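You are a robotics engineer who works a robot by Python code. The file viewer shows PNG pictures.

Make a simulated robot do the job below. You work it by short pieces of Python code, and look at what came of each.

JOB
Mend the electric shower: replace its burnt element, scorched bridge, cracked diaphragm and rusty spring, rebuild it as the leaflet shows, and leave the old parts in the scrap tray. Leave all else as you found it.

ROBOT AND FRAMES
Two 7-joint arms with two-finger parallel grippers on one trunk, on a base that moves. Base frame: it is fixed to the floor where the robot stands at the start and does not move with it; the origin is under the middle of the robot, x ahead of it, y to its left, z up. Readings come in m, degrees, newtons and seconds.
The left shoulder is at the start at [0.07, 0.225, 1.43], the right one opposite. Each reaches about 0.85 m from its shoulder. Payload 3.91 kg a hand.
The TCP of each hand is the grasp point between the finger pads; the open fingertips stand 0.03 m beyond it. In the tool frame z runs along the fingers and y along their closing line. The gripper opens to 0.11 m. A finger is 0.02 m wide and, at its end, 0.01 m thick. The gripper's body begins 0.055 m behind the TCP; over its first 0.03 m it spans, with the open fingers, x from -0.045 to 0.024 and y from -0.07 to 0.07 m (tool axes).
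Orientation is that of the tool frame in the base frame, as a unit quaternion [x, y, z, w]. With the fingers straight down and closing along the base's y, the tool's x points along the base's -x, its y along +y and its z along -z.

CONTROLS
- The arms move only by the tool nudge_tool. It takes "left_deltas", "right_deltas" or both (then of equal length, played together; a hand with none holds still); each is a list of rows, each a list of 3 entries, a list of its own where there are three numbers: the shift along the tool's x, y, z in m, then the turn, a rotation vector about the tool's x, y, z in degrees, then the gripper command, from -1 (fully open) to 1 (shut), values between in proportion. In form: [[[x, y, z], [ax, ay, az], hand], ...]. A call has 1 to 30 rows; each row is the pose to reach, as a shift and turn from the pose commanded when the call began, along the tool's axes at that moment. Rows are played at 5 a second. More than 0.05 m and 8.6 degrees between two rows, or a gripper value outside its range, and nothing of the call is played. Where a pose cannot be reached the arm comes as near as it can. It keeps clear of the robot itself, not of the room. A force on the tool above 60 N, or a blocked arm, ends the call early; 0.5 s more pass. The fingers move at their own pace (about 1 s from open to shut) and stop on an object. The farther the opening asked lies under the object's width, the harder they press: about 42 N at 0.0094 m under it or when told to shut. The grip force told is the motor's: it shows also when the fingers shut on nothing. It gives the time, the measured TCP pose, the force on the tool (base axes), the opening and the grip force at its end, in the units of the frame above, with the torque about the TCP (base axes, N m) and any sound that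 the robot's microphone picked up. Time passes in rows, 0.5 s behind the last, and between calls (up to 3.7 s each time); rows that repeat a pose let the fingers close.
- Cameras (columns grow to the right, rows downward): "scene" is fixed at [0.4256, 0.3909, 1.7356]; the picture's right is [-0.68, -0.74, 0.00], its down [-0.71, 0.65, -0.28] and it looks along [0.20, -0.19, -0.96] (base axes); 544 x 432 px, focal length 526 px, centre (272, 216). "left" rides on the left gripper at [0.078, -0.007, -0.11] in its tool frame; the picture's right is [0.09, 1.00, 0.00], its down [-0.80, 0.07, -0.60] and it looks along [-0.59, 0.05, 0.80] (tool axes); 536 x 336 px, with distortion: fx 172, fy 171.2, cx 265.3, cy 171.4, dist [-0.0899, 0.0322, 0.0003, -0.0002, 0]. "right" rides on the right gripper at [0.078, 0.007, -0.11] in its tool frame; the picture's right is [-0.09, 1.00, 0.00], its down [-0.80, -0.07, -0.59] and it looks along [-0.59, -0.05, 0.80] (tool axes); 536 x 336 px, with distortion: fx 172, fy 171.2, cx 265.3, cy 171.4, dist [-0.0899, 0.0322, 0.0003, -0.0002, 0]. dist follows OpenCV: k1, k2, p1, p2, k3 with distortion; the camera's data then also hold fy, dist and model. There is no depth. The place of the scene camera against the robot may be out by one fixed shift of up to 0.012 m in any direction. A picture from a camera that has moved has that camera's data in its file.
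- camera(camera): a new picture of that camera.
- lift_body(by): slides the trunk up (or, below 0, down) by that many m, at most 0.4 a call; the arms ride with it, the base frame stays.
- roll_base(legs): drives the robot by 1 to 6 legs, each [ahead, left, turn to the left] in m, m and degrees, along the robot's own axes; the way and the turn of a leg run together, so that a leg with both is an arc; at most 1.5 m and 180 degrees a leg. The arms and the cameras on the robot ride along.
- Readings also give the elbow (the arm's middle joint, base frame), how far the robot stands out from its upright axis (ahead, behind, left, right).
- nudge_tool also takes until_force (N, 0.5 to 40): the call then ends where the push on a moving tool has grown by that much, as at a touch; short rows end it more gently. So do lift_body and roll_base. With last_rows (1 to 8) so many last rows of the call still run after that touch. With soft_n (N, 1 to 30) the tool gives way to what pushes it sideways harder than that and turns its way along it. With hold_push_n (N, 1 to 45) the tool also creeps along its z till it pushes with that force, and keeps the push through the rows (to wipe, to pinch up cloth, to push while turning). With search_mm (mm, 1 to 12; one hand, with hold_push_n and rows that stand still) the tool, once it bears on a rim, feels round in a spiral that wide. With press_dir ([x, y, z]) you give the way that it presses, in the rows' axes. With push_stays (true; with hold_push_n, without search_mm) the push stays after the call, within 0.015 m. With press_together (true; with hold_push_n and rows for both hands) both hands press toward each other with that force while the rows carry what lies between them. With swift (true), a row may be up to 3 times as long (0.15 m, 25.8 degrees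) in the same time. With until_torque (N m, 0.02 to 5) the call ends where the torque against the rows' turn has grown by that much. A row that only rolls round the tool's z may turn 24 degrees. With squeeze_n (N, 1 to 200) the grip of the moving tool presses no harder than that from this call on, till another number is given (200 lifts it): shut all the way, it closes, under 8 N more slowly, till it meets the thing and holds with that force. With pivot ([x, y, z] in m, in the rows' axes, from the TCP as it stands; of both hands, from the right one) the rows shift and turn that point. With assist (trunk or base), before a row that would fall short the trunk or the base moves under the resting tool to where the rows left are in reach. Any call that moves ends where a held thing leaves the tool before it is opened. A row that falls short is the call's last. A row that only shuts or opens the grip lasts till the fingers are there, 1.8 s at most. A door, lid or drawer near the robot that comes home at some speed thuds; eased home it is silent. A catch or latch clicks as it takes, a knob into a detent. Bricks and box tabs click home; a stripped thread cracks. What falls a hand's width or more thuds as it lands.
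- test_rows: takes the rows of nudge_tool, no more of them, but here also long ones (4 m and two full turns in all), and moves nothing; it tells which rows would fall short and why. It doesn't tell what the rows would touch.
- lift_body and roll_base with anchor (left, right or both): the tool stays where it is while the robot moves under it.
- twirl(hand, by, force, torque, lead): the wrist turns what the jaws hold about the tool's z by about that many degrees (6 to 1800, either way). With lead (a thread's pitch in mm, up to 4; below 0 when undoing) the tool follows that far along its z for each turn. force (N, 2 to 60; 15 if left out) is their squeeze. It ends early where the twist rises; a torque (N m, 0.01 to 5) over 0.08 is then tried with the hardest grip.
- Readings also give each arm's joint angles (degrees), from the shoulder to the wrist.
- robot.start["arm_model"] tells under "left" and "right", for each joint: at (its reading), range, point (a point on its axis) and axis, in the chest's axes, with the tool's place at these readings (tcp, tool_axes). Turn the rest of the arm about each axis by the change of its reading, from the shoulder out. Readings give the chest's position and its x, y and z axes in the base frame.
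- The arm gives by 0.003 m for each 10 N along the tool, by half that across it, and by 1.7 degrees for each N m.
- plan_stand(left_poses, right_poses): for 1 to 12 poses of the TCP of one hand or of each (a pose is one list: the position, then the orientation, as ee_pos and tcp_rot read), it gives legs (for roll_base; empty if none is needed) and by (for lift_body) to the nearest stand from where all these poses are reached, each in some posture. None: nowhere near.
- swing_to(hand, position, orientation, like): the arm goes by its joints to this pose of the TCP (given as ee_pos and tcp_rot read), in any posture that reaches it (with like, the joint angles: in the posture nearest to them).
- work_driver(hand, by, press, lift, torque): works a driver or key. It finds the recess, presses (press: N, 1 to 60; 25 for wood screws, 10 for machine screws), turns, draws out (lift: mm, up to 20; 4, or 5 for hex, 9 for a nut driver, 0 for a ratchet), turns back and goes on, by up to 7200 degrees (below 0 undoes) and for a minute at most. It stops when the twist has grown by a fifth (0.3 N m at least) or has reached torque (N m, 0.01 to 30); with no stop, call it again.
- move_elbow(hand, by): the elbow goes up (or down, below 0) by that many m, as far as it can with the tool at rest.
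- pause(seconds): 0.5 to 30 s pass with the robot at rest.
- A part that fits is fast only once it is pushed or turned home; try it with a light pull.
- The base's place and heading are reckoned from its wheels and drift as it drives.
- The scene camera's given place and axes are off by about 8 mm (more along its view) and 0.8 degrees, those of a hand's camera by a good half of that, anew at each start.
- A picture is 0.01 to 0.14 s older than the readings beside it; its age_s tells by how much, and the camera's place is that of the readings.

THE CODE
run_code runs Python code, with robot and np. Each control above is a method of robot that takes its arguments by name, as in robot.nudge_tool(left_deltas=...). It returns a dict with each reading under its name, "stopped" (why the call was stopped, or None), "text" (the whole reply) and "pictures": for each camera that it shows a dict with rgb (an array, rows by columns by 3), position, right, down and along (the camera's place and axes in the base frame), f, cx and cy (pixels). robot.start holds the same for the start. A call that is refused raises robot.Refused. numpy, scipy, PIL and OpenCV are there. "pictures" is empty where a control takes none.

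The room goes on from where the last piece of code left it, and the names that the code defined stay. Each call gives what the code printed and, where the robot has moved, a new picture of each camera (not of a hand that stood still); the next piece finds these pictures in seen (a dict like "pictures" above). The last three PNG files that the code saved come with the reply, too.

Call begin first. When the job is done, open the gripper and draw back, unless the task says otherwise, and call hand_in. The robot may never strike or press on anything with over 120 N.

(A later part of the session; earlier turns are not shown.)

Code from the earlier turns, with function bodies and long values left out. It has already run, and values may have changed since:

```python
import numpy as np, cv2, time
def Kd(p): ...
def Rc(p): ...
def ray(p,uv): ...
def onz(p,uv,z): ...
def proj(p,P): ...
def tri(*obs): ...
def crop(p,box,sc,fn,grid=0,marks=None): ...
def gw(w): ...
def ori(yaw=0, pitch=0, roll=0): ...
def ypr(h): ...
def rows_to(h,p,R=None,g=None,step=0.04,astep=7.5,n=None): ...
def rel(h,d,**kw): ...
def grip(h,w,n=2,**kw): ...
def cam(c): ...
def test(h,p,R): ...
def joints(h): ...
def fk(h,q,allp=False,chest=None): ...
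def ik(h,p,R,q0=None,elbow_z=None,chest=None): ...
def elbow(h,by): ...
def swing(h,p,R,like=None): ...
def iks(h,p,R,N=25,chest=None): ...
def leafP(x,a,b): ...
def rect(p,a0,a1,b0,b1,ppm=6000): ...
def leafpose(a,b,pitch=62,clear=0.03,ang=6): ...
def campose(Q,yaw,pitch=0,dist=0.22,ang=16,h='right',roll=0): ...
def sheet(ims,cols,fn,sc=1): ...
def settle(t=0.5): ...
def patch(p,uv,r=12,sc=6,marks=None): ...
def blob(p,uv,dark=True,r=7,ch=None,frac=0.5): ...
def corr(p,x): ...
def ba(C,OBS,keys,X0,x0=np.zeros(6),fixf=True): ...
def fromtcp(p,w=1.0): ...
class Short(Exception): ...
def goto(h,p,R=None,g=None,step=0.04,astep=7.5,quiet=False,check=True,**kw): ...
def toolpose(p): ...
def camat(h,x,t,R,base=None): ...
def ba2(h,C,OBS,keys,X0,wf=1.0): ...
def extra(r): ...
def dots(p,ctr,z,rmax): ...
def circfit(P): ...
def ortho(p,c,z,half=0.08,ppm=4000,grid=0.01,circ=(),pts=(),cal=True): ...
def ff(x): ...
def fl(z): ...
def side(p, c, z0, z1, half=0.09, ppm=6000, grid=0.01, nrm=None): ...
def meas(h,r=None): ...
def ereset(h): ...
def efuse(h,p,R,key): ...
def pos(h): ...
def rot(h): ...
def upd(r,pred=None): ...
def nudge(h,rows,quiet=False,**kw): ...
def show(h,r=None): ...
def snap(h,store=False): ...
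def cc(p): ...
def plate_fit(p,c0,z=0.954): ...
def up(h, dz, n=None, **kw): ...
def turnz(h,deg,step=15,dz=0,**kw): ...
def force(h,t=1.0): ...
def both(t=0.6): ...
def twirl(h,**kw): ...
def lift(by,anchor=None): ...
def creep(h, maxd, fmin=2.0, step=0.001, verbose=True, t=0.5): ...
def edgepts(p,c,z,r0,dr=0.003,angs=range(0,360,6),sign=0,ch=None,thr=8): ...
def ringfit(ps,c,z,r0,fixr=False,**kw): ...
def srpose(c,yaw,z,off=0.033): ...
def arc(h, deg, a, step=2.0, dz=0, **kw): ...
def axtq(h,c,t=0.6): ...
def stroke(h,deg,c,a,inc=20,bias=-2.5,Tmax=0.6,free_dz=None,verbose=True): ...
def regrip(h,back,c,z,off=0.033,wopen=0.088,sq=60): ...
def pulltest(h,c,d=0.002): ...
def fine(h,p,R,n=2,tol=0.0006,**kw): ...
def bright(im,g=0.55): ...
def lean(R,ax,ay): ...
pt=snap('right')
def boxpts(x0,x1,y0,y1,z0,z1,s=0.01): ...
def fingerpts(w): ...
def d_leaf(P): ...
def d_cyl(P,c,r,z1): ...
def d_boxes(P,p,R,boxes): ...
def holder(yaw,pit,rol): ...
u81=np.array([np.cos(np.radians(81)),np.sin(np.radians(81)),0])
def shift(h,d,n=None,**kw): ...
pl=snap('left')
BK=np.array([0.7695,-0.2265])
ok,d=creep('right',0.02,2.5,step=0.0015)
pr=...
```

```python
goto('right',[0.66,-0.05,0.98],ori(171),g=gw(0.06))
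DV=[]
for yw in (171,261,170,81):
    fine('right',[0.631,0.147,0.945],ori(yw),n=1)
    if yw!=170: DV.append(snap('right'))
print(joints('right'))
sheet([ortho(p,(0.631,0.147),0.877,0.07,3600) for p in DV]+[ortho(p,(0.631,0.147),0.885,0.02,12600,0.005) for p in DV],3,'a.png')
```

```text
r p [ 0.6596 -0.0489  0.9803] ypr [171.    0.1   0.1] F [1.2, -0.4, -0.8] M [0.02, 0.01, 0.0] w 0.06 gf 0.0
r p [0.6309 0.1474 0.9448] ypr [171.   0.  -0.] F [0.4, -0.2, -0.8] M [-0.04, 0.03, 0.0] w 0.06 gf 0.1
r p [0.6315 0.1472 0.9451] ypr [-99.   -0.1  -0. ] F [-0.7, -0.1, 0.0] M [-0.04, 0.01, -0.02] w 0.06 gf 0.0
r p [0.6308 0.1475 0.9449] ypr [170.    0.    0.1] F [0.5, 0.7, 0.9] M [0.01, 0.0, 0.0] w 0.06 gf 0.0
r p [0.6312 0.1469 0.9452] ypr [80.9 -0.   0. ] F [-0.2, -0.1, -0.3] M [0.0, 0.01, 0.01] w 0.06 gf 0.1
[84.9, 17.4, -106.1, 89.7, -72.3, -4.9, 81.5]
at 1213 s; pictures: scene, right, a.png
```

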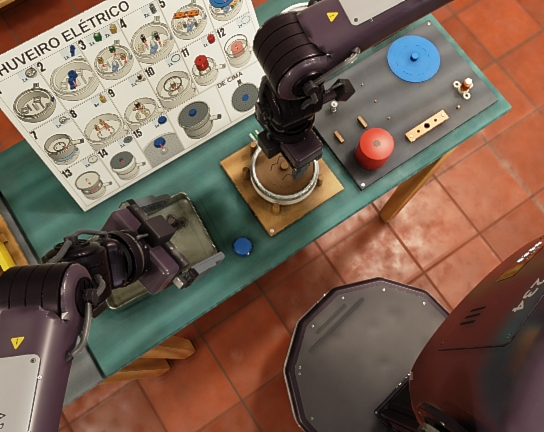

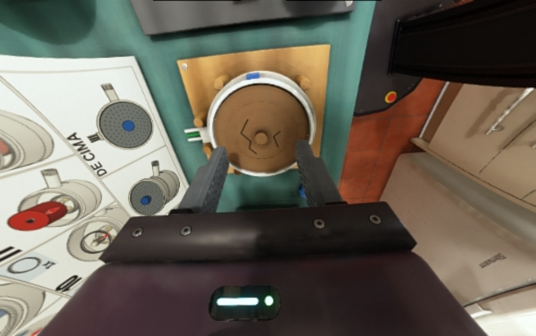

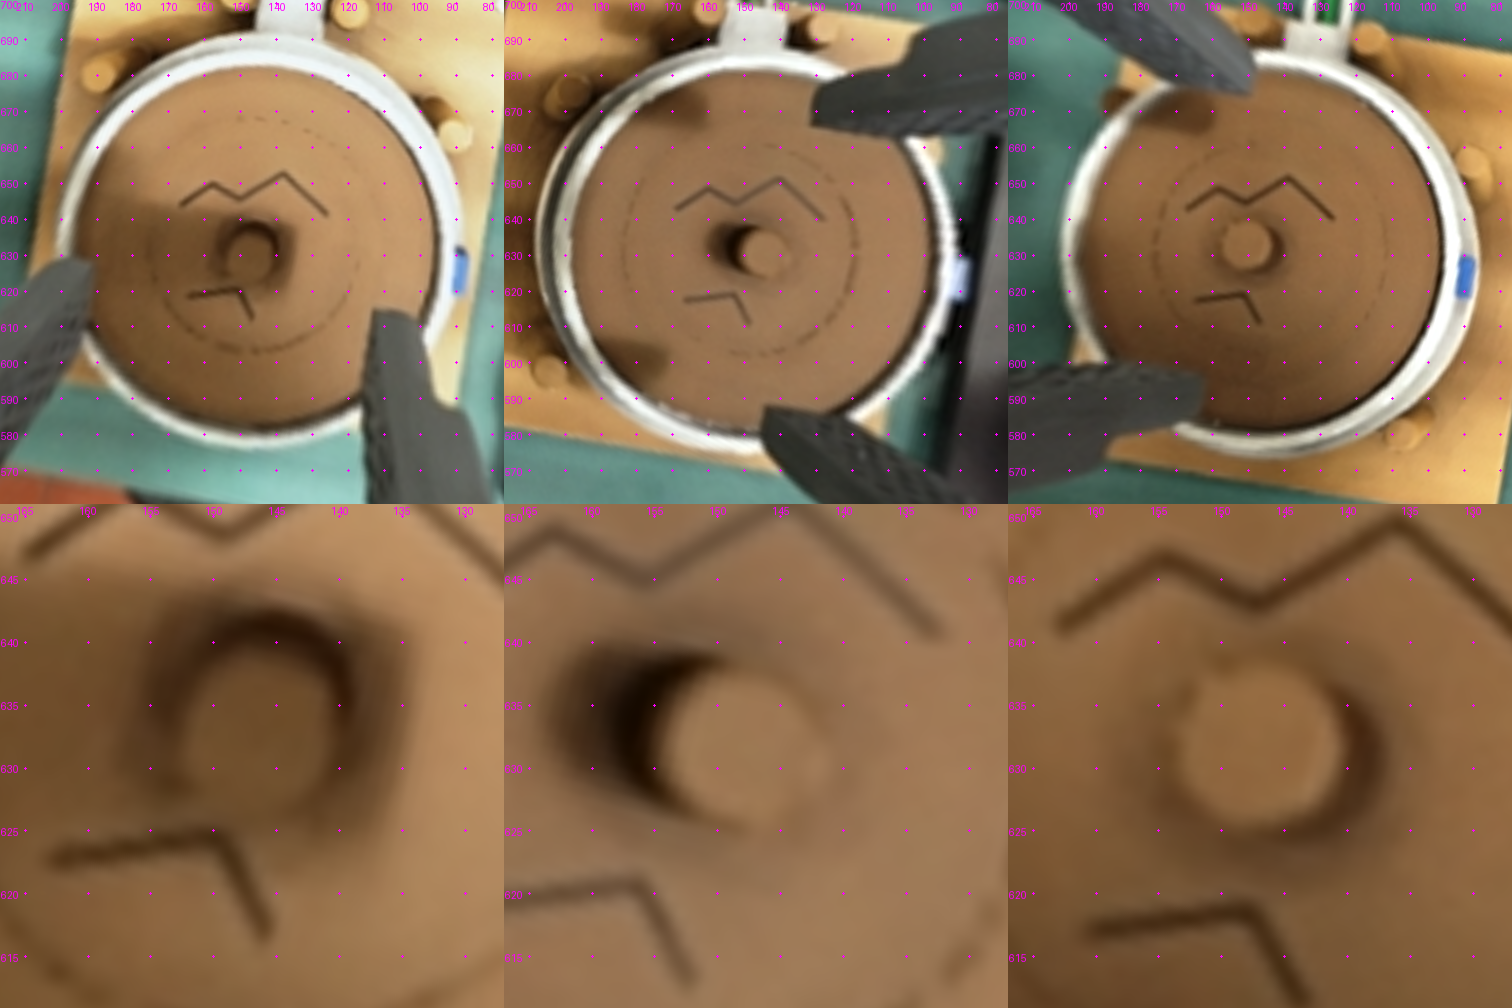

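```python
goto('right',[0.66,-0.06,0.96],ori(81))
A8=np.array([0.6317,0.1472])
goto('left',[0.63,0.22,0.98],ori(-99,10),g=gw(0.03)); fine('left',[*A8,0.93],ori(-99)); pl=snap('left'); print(joints('left'))
ortho(pl,A8,0.884,0.02,12600,0.005).save('a.png')
goto('left',[*A8,0.9085],ori(-99),step=0.007,until_force=4); fine('left',[*A8,0.9072],ori(-99),n=1)
grip('left',0.0,n=3,squeeze_n=25); force('left'); DIA0=(pos('left'),rot('left'))
f=pulltest('left',A8,0.0015); f=pulltest('left',A8,0.002)
```

```text
r p [ 0.6618 -0.0627  0.9613] ypr [80.8  0.1 -0.1] F [0.4, 0.2, 0.0] M [0.03, 0.0, 0.03] w 0.06 gf 0.1
l p [0.6291 0.2212 0.9814] ypr [-98.8  10.1  -0.2] F [0.6, -0.3, 0.2] M [0.04, -0.01, 0.01] w 0.0295 gf 0.0
l p [0.6318 0.1475 0.9302] ypr [-99.  -0.   0.] F [0.0, -0.6, -0.8] M [-0.01, 0.02, 0.0] w 0.0295 gf 0.1
[89.1, 1.1, -114.8, 79.7, -65.1, 3.0, 70.7]
l p [0.6326 0.1441 0.9092] ypr [-99.  -0.  -0.] F [0.4, -1.0, 0.0] M [0.04, 0.01, 0.01] w 0.0295 gf 0.1
l p [0.6319 0.1473 0.9076] ypr [-99.  -0.   0.] F [-0.1, -0.8, -0.4] M [0.02, 0.01, 0.0] w 0.0295 gf 0.0
l p [0.6321 0.1473 0.9079] ypr [-99.  -0.  -0.] F [1.2, -0.8, 2.1] M [-0.02, -0.02, 0.05] w 0.0125 gf 24.3
   mean F [0.99, -0.39, 2.47] M [-0.03, -0.05, -0.01]
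   yaw -99.1 z 0.9091 F [-0.15  0.16  0.04] M [ 0.   -0.01  0.01] Taxis 0.01 w 0.0125
   yaw -99.1 z 0.9120 F [ 0.05 -0.02 -0.24] M [ 0.01 -0.02 -0.03] Taxis -0.03 w 0.0125
at 1228 s; pictures: scene, right, left, a.png
```

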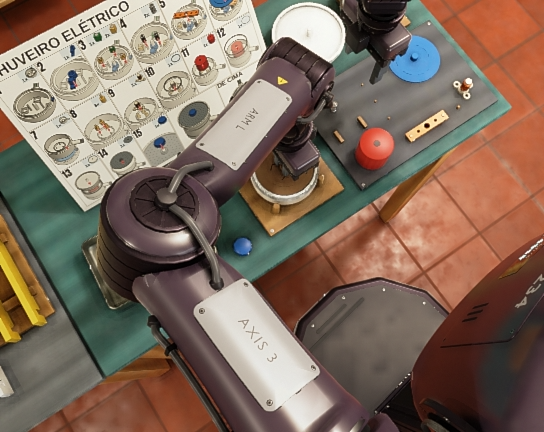

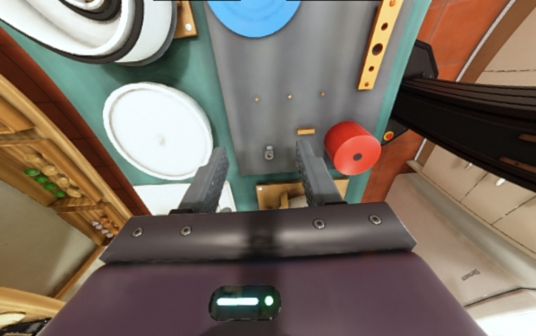

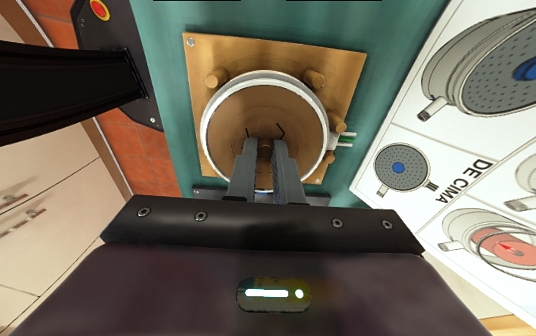

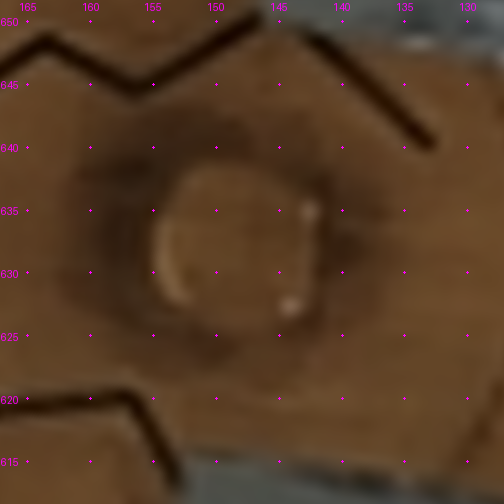

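```python
up('left',0.015,until_force=3); up('left',0.045); goto('left',[0.66,0.33,0.96],ori(-99),step=0.03); pl=snap('left')
sheet([ortho(pt,(0.685,0.405),z,0.115,3200,0.01) for z in (0.822,0.85)],2,'a.png')
ortho(snap('left'),(0.685,0.405),0.85,0.115,3200,0.01).save('b.png')
```

```text
l p [0.6321 0.148  0.9252] ypr [-99.1  -0.1  -0.1] F [0.1, 0.0, -0.8] M [0.03, -0.03, 0.01] w 0.0125 gf 24.8
l p [0.632  0.1465 0.9697] ypr [-99.1  -0.1  -0.1] F [-0.1, 0.3, -1.1] M [0.0, -0.02, 0.03] w 0.0125 gf 25.0
l p [0.6584 0.3314 0.9595] ypr [-99.1  -0.1   0.1] F [-0.1, -0.2, -0.8] M [0.04, 0.03, 0.01] w 0.0125 gf 25.1
at 1236 s; pictures: scene, left, a.png, b.png
```

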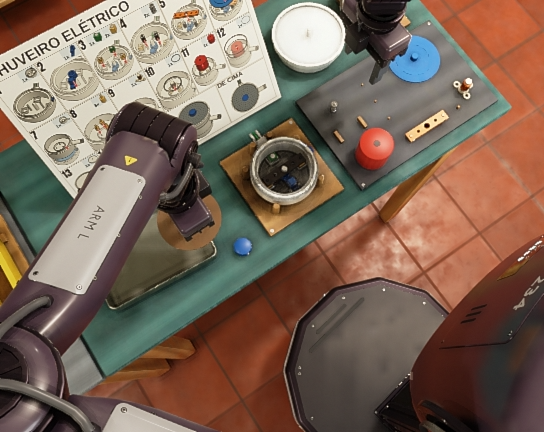

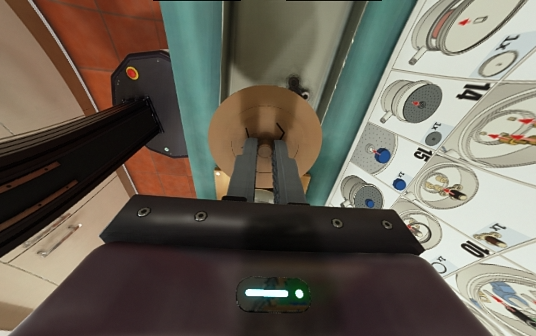

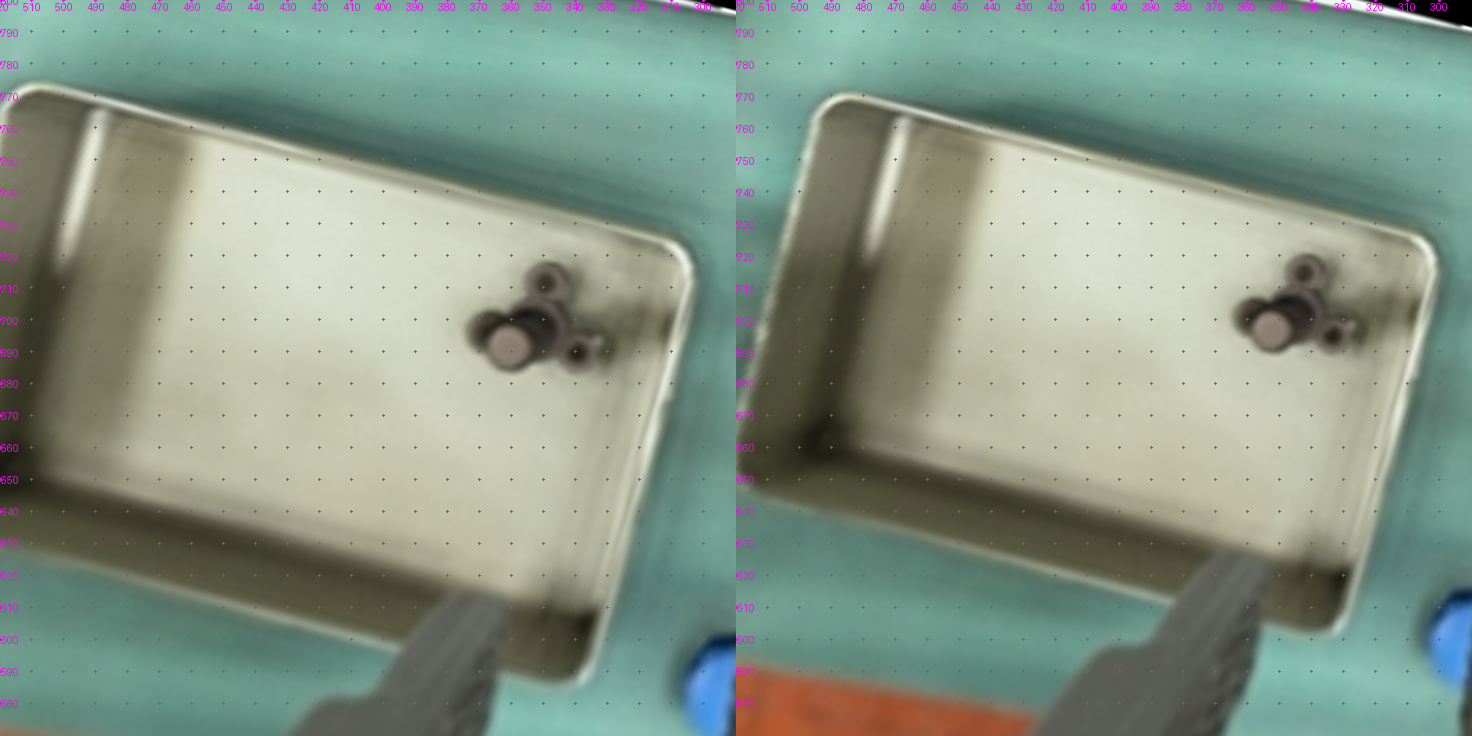

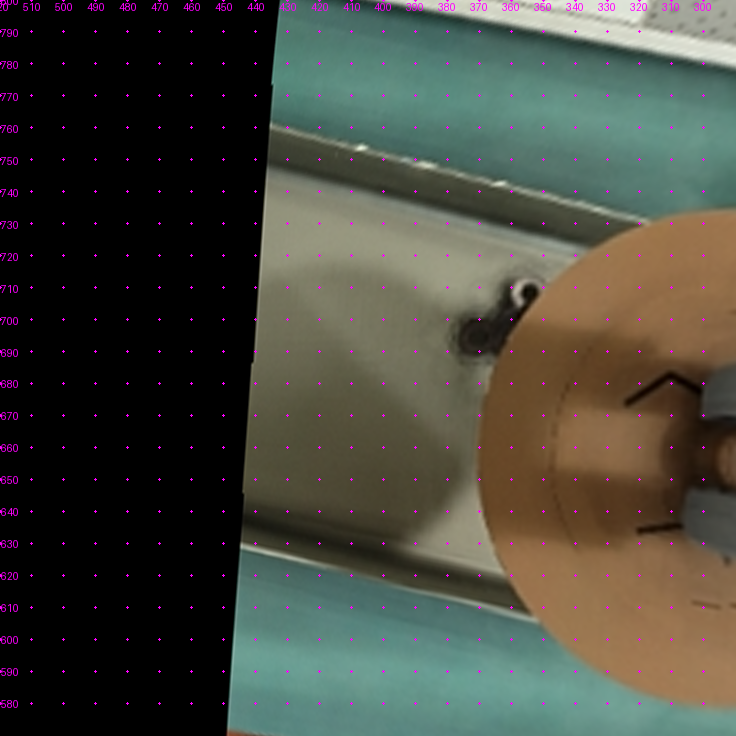

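```python
D_t=np.array([0.696,0.441])
fine('left',[*D_t,0.905],ori(-99),step=0.03,n=1); print(joints('left')); pl=snap('left')
ortho(pl,D_t,0.855,0.09,3600,0.01).save('a.png')
r=goto('left',[*D_t,0.868],ori(-99),step=0.004,until_force=3)
ok,d=creep('left',0.018,1.2,step=0.0015)
```

```text
l p [0.6961 0.4412 0.9047] ypr [-99.1   0.   -0. ] F [0.7, 0.4, -0.3] M [0.05, 0.0, -0.02] w 0.0125 gf 24.7
[93.5, 37.4, -127.0, 83.0, -55.6, 6.7, 37.6]
l p [0.6965 0.4408 0.8688] ypr [-99.   0.   0.] F [-0.5, 0.3, -0.5] M [-0.04, -0.01, 0.02] w 0.0125 gf 25.0
   0.0015 [0.6964 0.4406 0.8676] [-0.27  0.14  0.08] [0.01, 0.04, -0.04]
   0.0030 [0.6961 0.4402 0.866 ] [ 0.27 -0.19 -0.15] [-0.03, 0.02, -0.02]
   0.0045 [0.6961 0.4403 0.8643] [ 0.19  0.23 -0.22] [-0.02, 0.0, 0.0]
   0.0060 [0.696  0.4404 0.8627] [ 0.27 -0.02 -0.44] [0.01, 0.02, -0.01]
   0.0075 [0.696  0.4405 0.8614] [ 0.01 -0.29  0.02] [0.0, 0.02, -0.02]
   0.0090 [0.696  0.4407 0.8602] [0.23 0.08 1.25] [0.08, 0.0, 0.0]
at 1248 s; pictures: scene, left, a.png
```

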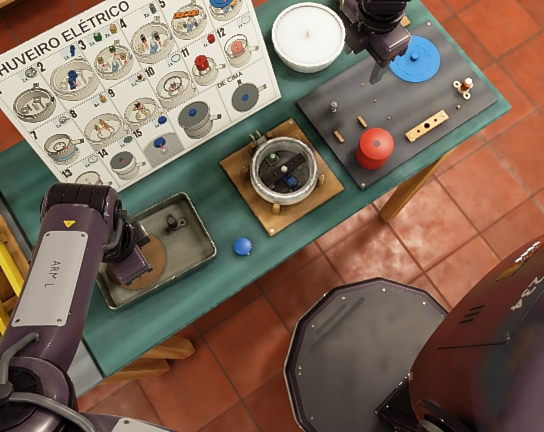

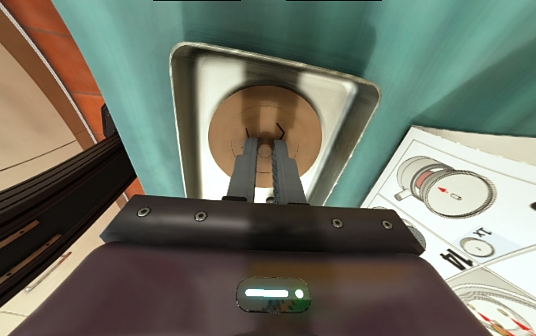

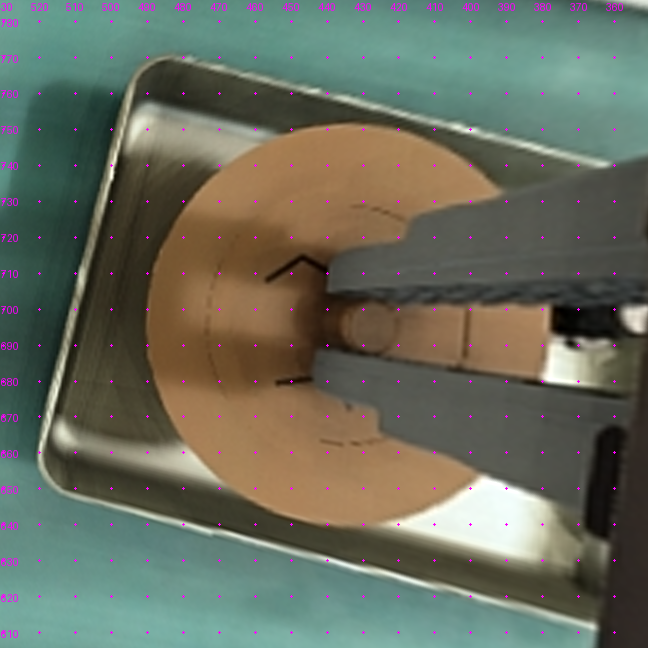

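```python
grip('left',0.03,n=3); ereset('left'); up('left',0.06); pl=snap('left'); crop(pl,(150,20,400,210),4,'b.png')
goto('left',[0.64,0.33,0.97],ori(-92,30),g=-1.0,step=0.03)
CV=[]
for yw in (81,171,261,321):
    fine('right',[0.6317,0.1472,0.925],ori(yw),n=1,g=gw(0.06)); CV.append(snap('right'))
sheet([bright(ortho(p,A8,0.866,0.06,5000,0.01),0.7) for p in CV],2,'a.png')
```

```text
l p [0.696  0.4405 0.8603] ypr [-98.9   0.1  -0.1] F [0.2, 1.0, 0.7] M [0.01, -0.01, 0.01] w 0.0295 gf 0.0
l p [0.6962 0.4397 0.9211] ypr [-98.9  -0.   -0.2] F [0.1, 0.7, -0.7] M [0.02, -0.02, -0.02] w 0.0295 gf 0.0
l p [0.6397 0.3294 0.9695] ypr [-92.2  30.1   0.3] F [0.7, -0.2, 0.2] M [-0.03, 0.0, 0.0] w 0.1094 gf 0.1
r p [0.6319 0.1469 0.9248] ypr [80.9  0.1 -0. ] F [0.1, 0.2, 0.0] M [-0.02, 0.0, 0.02] w 0.06 gf 0.1
r p [0.6317 0.1469 0.9247] ypr [170.9   0.   -0. ] F [-0.2, -0.2, 0.8] M [-0.01, -0.01, -0.02] w 0.06 gf 0.1
r p [0.6316 0.1469 0.9248] ypr [-99.   -0.   -0.1] F [0.1, -0.2, 0.5] M [-0.01, 0.02, 0.0] w 0.06 gf 0.1
r p [0.6315 0.1471 0.9247] ypr [-39.   -0.1   0.1] F [0.3, -0.3, -0.3] M [0.01, -0.01, -0.01] w 0.06 gf 0.0
at 1267 s; pictures: scene, right, left, b.png, a.png
```

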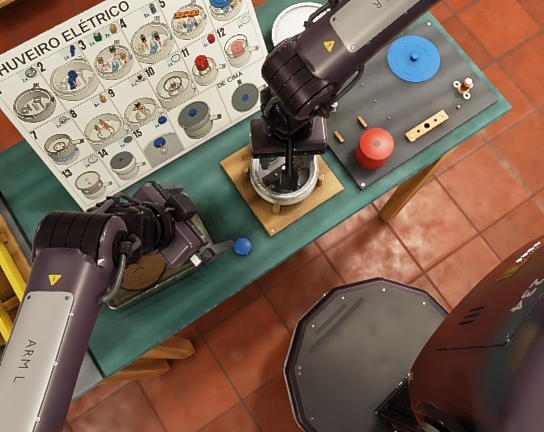

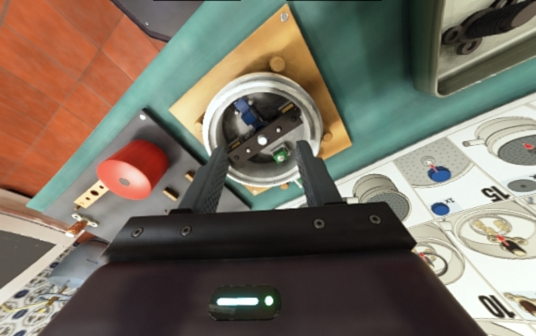

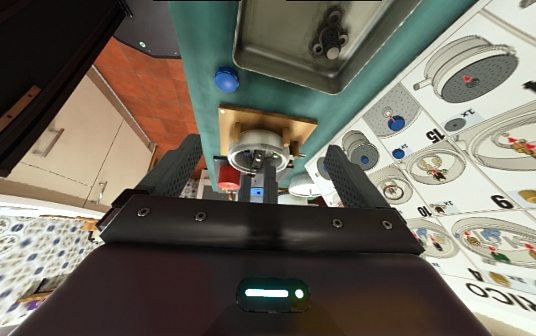

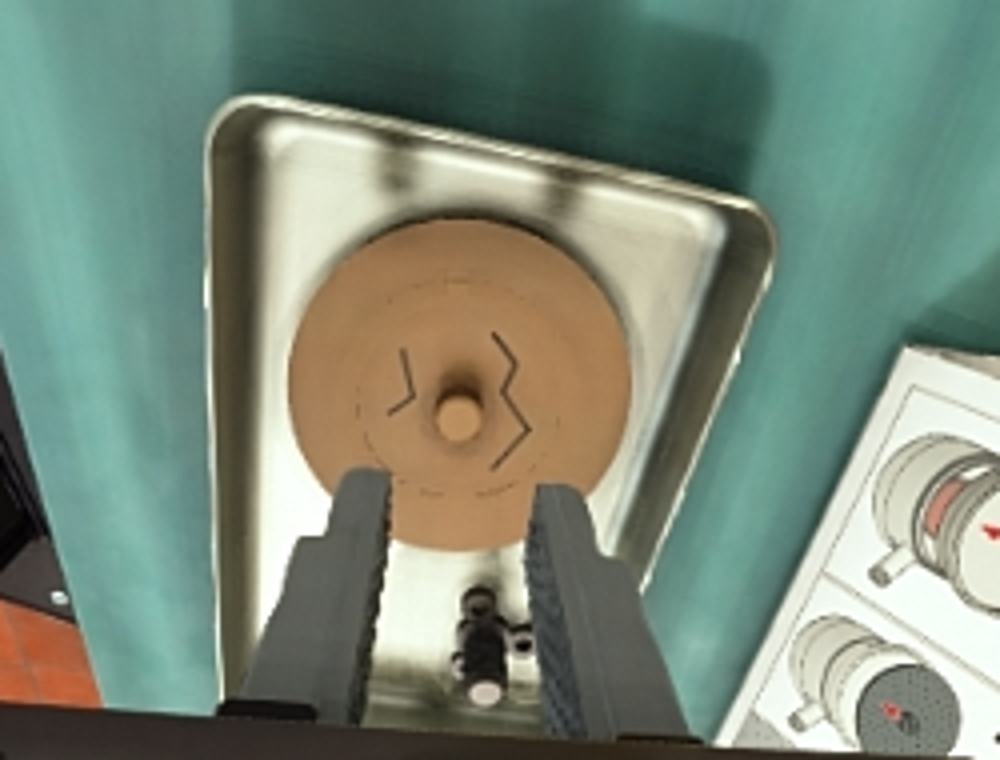

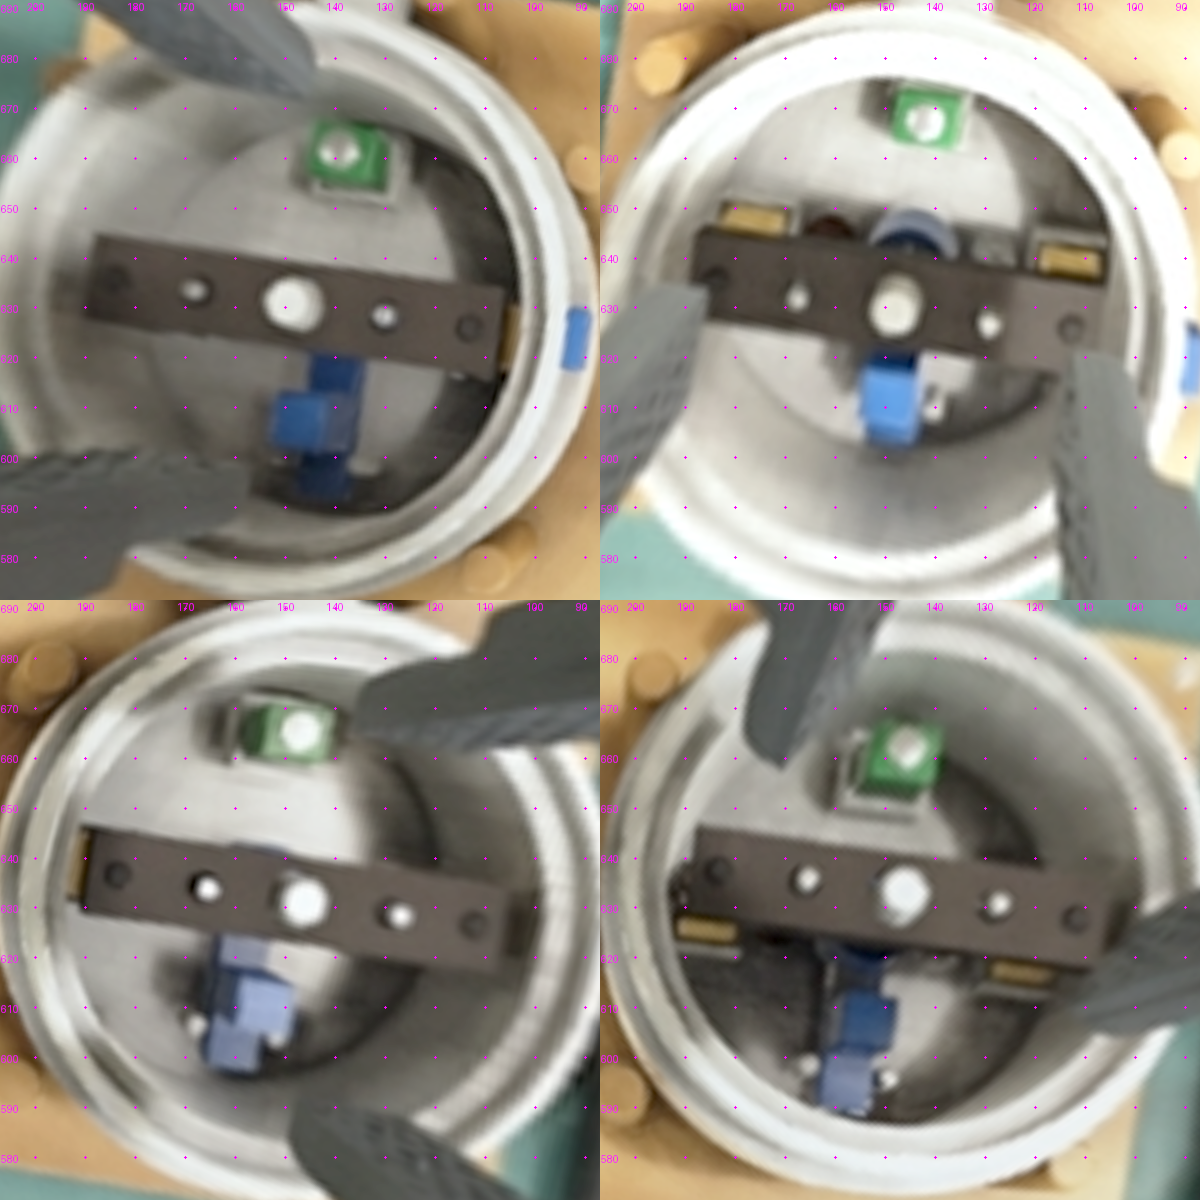

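```python
import inspect
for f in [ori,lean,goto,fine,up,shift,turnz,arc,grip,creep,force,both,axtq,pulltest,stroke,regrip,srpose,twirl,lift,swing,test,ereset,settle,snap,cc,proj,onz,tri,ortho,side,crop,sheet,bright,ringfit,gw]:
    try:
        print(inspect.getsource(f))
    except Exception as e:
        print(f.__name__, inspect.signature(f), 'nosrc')
print(pos('right'),ypr(rot('right')) if True else '', pos('left'))
```

```text
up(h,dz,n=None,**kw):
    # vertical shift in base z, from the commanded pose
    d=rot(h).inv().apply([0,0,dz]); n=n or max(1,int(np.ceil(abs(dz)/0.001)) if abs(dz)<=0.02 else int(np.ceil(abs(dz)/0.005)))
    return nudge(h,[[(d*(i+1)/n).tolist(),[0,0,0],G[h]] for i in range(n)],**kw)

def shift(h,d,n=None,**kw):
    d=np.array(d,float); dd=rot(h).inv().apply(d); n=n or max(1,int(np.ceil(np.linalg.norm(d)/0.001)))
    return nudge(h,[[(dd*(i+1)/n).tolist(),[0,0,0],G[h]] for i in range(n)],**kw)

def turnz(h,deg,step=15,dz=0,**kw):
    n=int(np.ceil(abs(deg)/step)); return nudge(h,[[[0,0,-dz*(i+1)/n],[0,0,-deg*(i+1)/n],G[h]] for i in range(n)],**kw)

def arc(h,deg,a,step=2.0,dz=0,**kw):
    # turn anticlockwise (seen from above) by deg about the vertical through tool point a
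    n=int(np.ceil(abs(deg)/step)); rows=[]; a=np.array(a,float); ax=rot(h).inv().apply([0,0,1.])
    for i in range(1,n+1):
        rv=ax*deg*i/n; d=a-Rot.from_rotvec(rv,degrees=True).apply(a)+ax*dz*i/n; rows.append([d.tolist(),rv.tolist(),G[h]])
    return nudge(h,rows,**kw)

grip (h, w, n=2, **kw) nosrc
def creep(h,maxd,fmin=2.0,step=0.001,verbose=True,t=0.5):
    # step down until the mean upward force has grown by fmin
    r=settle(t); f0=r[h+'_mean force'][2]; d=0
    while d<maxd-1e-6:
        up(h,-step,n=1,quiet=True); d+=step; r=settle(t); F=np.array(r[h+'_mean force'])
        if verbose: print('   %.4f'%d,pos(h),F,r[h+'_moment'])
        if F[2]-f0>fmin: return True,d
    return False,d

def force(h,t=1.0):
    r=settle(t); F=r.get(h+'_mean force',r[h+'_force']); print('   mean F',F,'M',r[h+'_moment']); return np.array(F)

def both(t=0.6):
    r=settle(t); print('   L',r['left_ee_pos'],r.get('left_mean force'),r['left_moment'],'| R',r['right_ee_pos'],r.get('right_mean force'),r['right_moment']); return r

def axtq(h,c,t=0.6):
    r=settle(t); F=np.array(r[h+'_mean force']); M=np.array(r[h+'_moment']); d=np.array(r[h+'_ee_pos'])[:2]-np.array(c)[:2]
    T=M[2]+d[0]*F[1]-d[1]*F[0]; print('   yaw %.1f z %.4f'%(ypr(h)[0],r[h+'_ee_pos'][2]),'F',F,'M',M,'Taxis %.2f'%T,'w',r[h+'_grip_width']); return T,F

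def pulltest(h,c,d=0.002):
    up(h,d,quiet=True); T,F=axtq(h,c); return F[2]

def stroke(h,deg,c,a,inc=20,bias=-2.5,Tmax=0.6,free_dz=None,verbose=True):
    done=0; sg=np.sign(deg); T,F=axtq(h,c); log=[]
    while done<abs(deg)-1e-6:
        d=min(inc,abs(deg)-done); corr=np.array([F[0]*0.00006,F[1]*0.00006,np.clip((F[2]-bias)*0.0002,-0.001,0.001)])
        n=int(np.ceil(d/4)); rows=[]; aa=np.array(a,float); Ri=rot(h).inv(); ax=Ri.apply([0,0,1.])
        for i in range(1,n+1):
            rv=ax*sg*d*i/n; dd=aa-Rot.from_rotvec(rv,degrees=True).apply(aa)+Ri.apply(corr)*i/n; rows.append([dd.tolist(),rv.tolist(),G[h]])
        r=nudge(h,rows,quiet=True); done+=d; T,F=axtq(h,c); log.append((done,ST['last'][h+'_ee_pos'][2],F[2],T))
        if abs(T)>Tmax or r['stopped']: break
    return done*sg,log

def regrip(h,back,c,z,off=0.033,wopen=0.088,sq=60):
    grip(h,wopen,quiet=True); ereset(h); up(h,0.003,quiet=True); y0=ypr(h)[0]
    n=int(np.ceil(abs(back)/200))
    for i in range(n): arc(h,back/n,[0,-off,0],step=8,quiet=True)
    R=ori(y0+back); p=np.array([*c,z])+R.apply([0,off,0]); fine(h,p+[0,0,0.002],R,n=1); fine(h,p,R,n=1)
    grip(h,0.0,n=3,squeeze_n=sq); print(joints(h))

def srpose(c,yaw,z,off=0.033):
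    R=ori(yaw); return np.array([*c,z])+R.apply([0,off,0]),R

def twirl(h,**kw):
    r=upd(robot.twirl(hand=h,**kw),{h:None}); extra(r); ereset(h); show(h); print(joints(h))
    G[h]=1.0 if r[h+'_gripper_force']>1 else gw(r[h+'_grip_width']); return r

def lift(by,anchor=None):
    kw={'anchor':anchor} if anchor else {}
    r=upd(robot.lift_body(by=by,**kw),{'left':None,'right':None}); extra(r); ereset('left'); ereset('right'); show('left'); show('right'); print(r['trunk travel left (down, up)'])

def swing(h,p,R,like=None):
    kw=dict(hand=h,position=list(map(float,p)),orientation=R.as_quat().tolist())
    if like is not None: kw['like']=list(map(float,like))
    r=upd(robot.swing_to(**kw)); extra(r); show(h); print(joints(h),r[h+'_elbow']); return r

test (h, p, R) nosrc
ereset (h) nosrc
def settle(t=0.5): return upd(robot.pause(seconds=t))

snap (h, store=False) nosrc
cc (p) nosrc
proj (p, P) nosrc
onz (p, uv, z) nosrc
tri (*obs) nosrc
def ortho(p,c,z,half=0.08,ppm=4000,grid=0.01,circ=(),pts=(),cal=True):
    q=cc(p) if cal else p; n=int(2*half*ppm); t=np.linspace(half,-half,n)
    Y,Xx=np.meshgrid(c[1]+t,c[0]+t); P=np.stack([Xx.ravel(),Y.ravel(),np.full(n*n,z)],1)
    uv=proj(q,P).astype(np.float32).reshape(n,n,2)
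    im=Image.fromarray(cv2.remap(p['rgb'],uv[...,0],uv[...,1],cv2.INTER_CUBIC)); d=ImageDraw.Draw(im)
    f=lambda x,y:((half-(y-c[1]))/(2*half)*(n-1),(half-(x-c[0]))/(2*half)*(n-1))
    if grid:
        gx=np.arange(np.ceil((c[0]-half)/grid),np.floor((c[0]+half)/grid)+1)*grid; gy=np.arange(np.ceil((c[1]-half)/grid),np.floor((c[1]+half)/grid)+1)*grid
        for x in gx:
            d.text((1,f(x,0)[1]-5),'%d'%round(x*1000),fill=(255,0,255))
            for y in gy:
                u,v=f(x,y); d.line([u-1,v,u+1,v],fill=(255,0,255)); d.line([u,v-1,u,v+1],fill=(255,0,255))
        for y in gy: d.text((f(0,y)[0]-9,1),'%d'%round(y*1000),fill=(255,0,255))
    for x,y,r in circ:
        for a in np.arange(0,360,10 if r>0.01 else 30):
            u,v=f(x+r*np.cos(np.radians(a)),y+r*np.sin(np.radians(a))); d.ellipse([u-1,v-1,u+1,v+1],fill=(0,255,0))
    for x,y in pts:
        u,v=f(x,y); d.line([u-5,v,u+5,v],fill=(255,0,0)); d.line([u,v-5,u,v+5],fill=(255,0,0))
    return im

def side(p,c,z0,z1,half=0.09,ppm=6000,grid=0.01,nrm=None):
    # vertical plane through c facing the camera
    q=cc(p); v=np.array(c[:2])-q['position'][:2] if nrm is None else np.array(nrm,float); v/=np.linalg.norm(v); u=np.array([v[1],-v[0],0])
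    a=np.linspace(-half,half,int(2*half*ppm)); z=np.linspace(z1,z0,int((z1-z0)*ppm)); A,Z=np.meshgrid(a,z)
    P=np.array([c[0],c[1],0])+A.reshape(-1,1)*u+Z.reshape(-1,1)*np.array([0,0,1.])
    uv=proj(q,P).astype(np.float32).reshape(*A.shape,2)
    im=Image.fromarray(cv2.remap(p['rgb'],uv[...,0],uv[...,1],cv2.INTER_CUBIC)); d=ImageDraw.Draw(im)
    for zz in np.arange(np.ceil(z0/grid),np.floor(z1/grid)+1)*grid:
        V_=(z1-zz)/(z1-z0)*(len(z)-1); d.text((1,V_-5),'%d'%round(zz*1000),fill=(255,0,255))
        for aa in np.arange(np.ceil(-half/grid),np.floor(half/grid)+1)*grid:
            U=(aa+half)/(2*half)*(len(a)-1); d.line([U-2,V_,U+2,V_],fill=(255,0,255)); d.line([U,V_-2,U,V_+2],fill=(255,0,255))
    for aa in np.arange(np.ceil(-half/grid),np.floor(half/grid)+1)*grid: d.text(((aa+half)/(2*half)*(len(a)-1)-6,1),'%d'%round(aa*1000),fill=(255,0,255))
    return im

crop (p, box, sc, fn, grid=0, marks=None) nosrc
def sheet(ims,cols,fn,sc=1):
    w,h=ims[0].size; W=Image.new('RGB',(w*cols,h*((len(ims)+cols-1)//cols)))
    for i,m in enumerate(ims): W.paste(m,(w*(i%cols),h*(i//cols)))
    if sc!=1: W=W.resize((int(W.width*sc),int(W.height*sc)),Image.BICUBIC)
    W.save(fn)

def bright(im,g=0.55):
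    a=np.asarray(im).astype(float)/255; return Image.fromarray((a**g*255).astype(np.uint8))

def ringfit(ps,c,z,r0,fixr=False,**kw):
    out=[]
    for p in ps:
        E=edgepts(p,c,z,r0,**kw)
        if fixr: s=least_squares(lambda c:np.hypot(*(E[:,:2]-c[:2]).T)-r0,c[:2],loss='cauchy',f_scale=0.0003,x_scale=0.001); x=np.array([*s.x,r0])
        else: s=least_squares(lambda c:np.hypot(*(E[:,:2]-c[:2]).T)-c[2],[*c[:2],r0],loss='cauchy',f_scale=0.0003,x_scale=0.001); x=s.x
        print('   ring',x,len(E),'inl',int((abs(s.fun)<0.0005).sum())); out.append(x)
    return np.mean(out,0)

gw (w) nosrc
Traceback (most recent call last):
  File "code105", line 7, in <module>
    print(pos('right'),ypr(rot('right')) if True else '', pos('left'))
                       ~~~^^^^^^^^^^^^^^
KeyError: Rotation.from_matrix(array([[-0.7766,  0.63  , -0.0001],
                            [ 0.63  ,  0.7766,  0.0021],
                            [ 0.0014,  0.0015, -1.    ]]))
at 1267 s; pictures: none, as the robot has not moved
```

```python
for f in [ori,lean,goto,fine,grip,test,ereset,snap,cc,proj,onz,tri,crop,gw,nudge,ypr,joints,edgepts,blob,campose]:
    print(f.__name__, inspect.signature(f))
print(type(CV), len(CV))
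print(pos('right'),ypr('right'),pos('left'),ypr('left'))
ims=[bright(ortho(p,(0.6315,0.1475),0.866,half=0.06,ppm=5000),0.6) for p in (CV if isinstance(CV,list) else CV.values())]
sheet(ims,2,'a.png')
```

```text
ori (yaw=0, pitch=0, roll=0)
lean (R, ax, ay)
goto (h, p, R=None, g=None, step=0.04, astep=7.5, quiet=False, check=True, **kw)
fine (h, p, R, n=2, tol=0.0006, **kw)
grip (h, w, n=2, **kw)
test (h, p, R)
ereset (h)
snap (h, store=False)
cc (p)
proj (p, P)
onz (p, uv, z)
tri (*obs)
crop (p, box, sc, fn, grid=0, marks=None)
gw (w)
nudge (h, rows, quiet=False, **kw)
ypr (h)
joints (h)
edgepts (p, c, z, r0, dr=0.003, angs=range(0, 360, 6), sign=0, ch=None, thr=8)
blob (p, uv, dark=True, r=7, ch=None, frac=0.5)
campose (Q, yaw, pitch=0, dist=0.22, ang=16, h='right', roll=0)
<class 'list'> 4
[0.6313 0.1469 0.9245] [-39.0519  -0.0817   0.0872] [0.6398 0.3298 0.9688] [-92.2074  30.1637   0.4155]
at 1267 s; pictures: a.png
```

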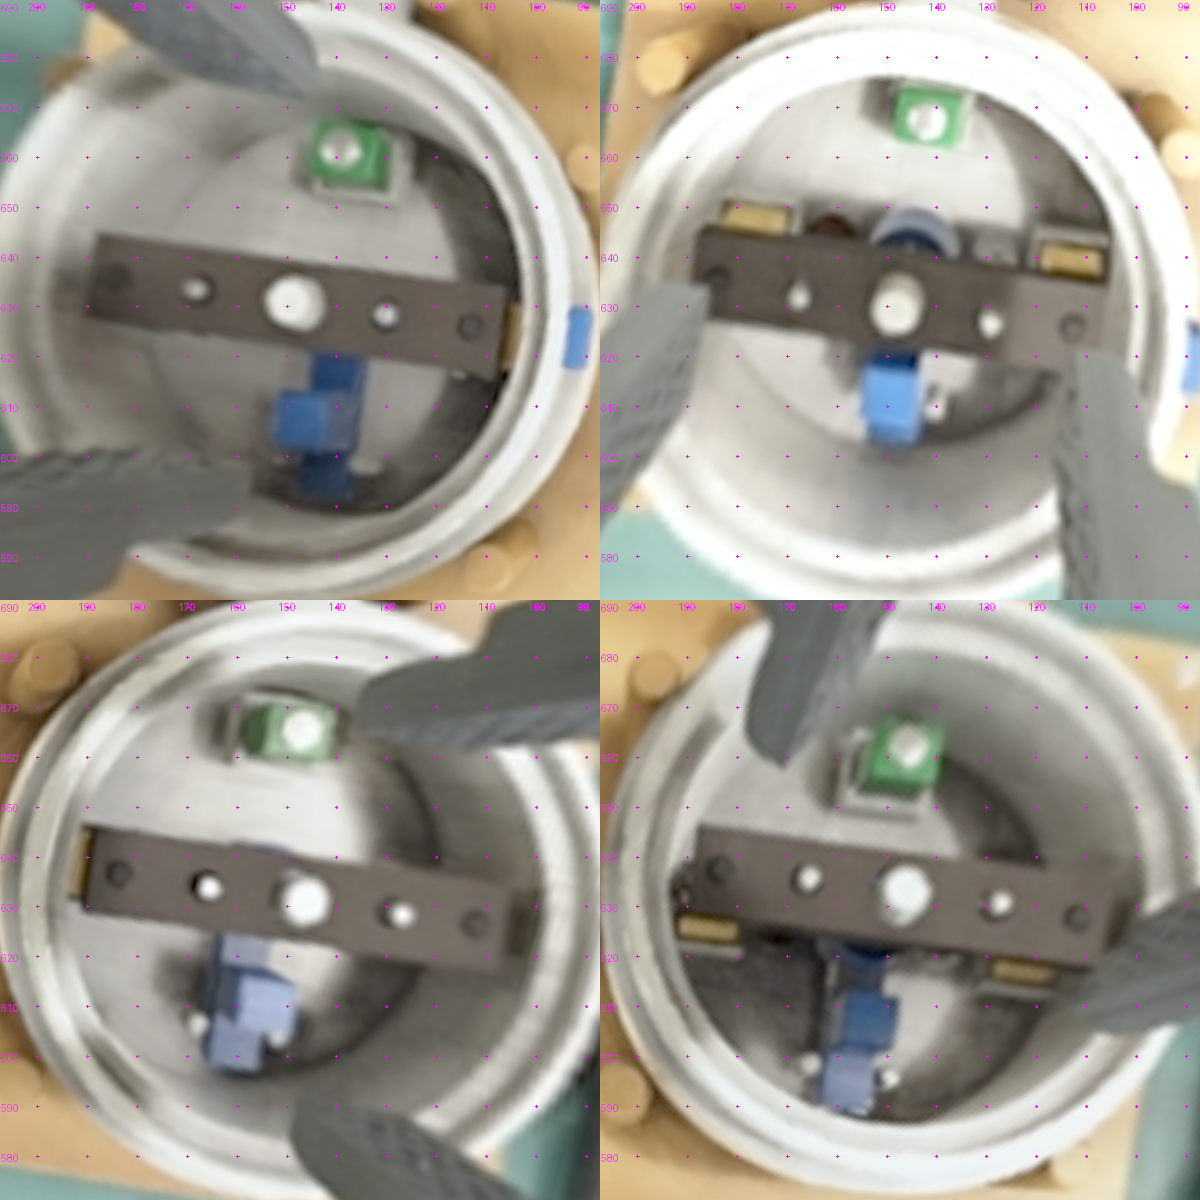

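```python
def otri(ps,uvs,c,z,half,ppm):
    # triangulate from points picked in ortho pictures
    A=np.zeros((3,3)); b=np.zeros(3); L=[]
    for p,uv in zip(ps,uvs):
        if uv is None: continue
        n=half*ppm; P=np.array([c[0]-(uv[1]-n)/ppm,c[1]-(uv[0]-n)/ppm,z]); o=cc(p)['position']; d=P-o; d/=np.linalg.norm(d)
        M=np.eye(3)-np.outer(d,d); A+=M; b+=M@o; L.append((M,o))
    X=np.linalg.solve(A,b); return X,np.array([np.linalg.norm(M@(X-o)) for M,o in L])
c0=(0.6315,0.1475)
for nm,uv in dict(sel=[(300,418),(291,395),(266,402),(269,421)],green=[(341,150),(327,121),(301,130),(308,147)],cpin=[(295,301),(297,307),(306,301),(305,292)],pinP=[(196,289),(198,298),(208,287),(208,278)],pinM=[(386,315),(390,323),(401,314),(400,302)],rivP=[(117,280),(117,279),(119,273),(117,270)],rivM=[(471,326),(472,328),(477,323),(476,317)]).items():
    print(nm,*otri(CV,uv,c0,0.866,0.06,5000))
ims=[bright(side(p,(0.6315,0.1475),0.82,0.90,half=0.06,ppm=7000),0.6) for p in CV]
sheet(ims,2,'a.png')
```

```text
sel [0.6084 0.151  0.8582] [0.0006 0.0006 0.0006 0.0005]
green [0.6655 0.1431 0.8575] [0.0012 0.0003 0.0007 0.0009]
cpin [0.6315 0.1475 0.8688] [0.0007 0.0002 0.0002 0.0006]
pinP [0.634  0.1668 0.8694] [0.0009 0.0005 0.0006 0.0007]
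pinM [0.629  0.1293 0.8698] [0.001  0.0002 0.0003 0.0008]
rivP [0.6364 0.1839 0.8668] [0.001  0.0004 0.0006 0.0008]
rivM [0.6269 0.1132 0.8676] [0.0008 0.0002 0.0003 0.0007]
at 1267 s; pictures: a.png
```

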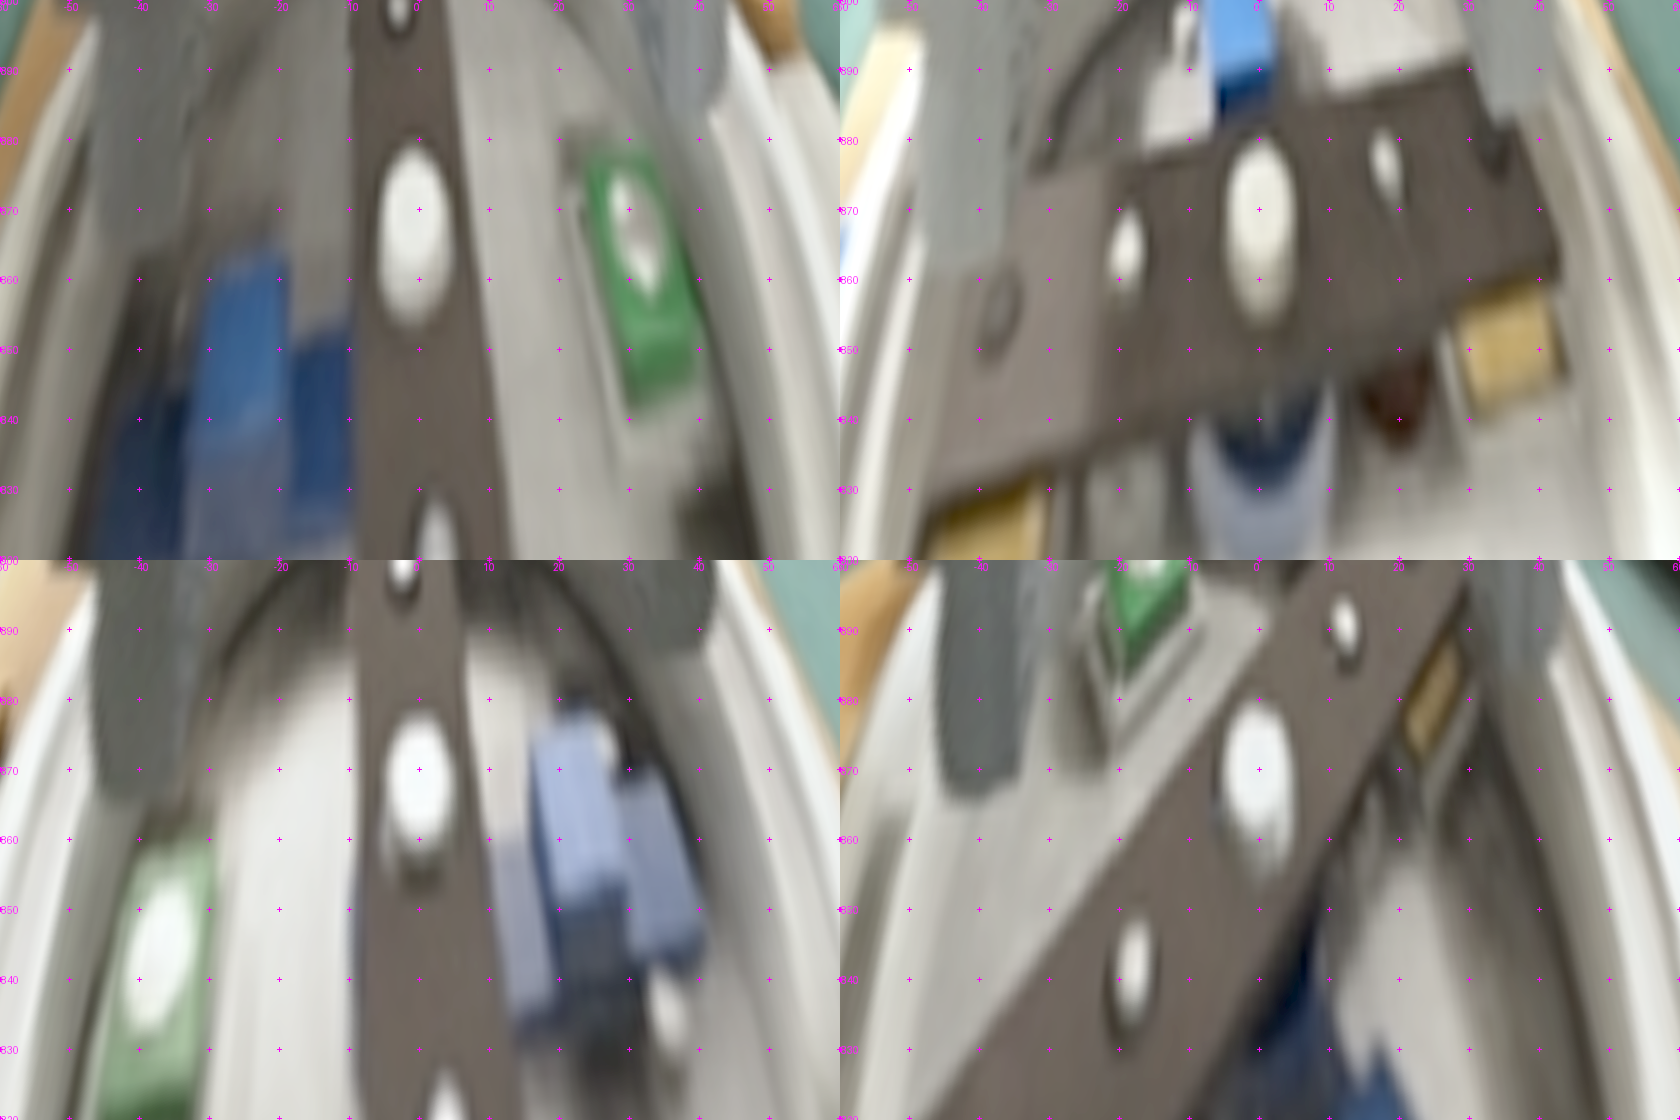

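```python
up('right',0.04,quiet=True)
goto('right',[0.62,0.10,0.965],ori(261),quiet=True)
goto('right',[0.58,-0.02,0.965],ori(171),quiet=True)
goto('right',[0.54,-0.10,0.95],ori(81),quiet=True)
print(joints('right'))
for p,R in [([0.6315,0.1475,0.97],ori(-97.6)),([0.6315,0.1475,0.89],ori(-97.6)),([0.645,0.36,0.86],ori(-97.6)),([0.645,0.36,0.86],ori(-104))]:
    print(test('left',p,R))
```

```text
[88.3, 68.6, -113.6, 119.1, -67.7, -12.8, 57.7]
every row is in reach
{'stopped': None, 'text': 'every row is in reach', 'every row is in reach': '', 'pictures': {}}
every row is in reach
{'stopped': None, 'text': 'every row is in reach', 'every row is in reach': '', 'pictures': {}}
every row is in reach
{'stopped': None, 'text': 'every row is in reach', 'every row is in reach': '', 'pictures': {}}
every row is in reach
{'stopped': None, 'text': 'every row is in reach', 'every row is in reach': '', 'pictures': {}}
at 1278 s; pictures: scene, right
```

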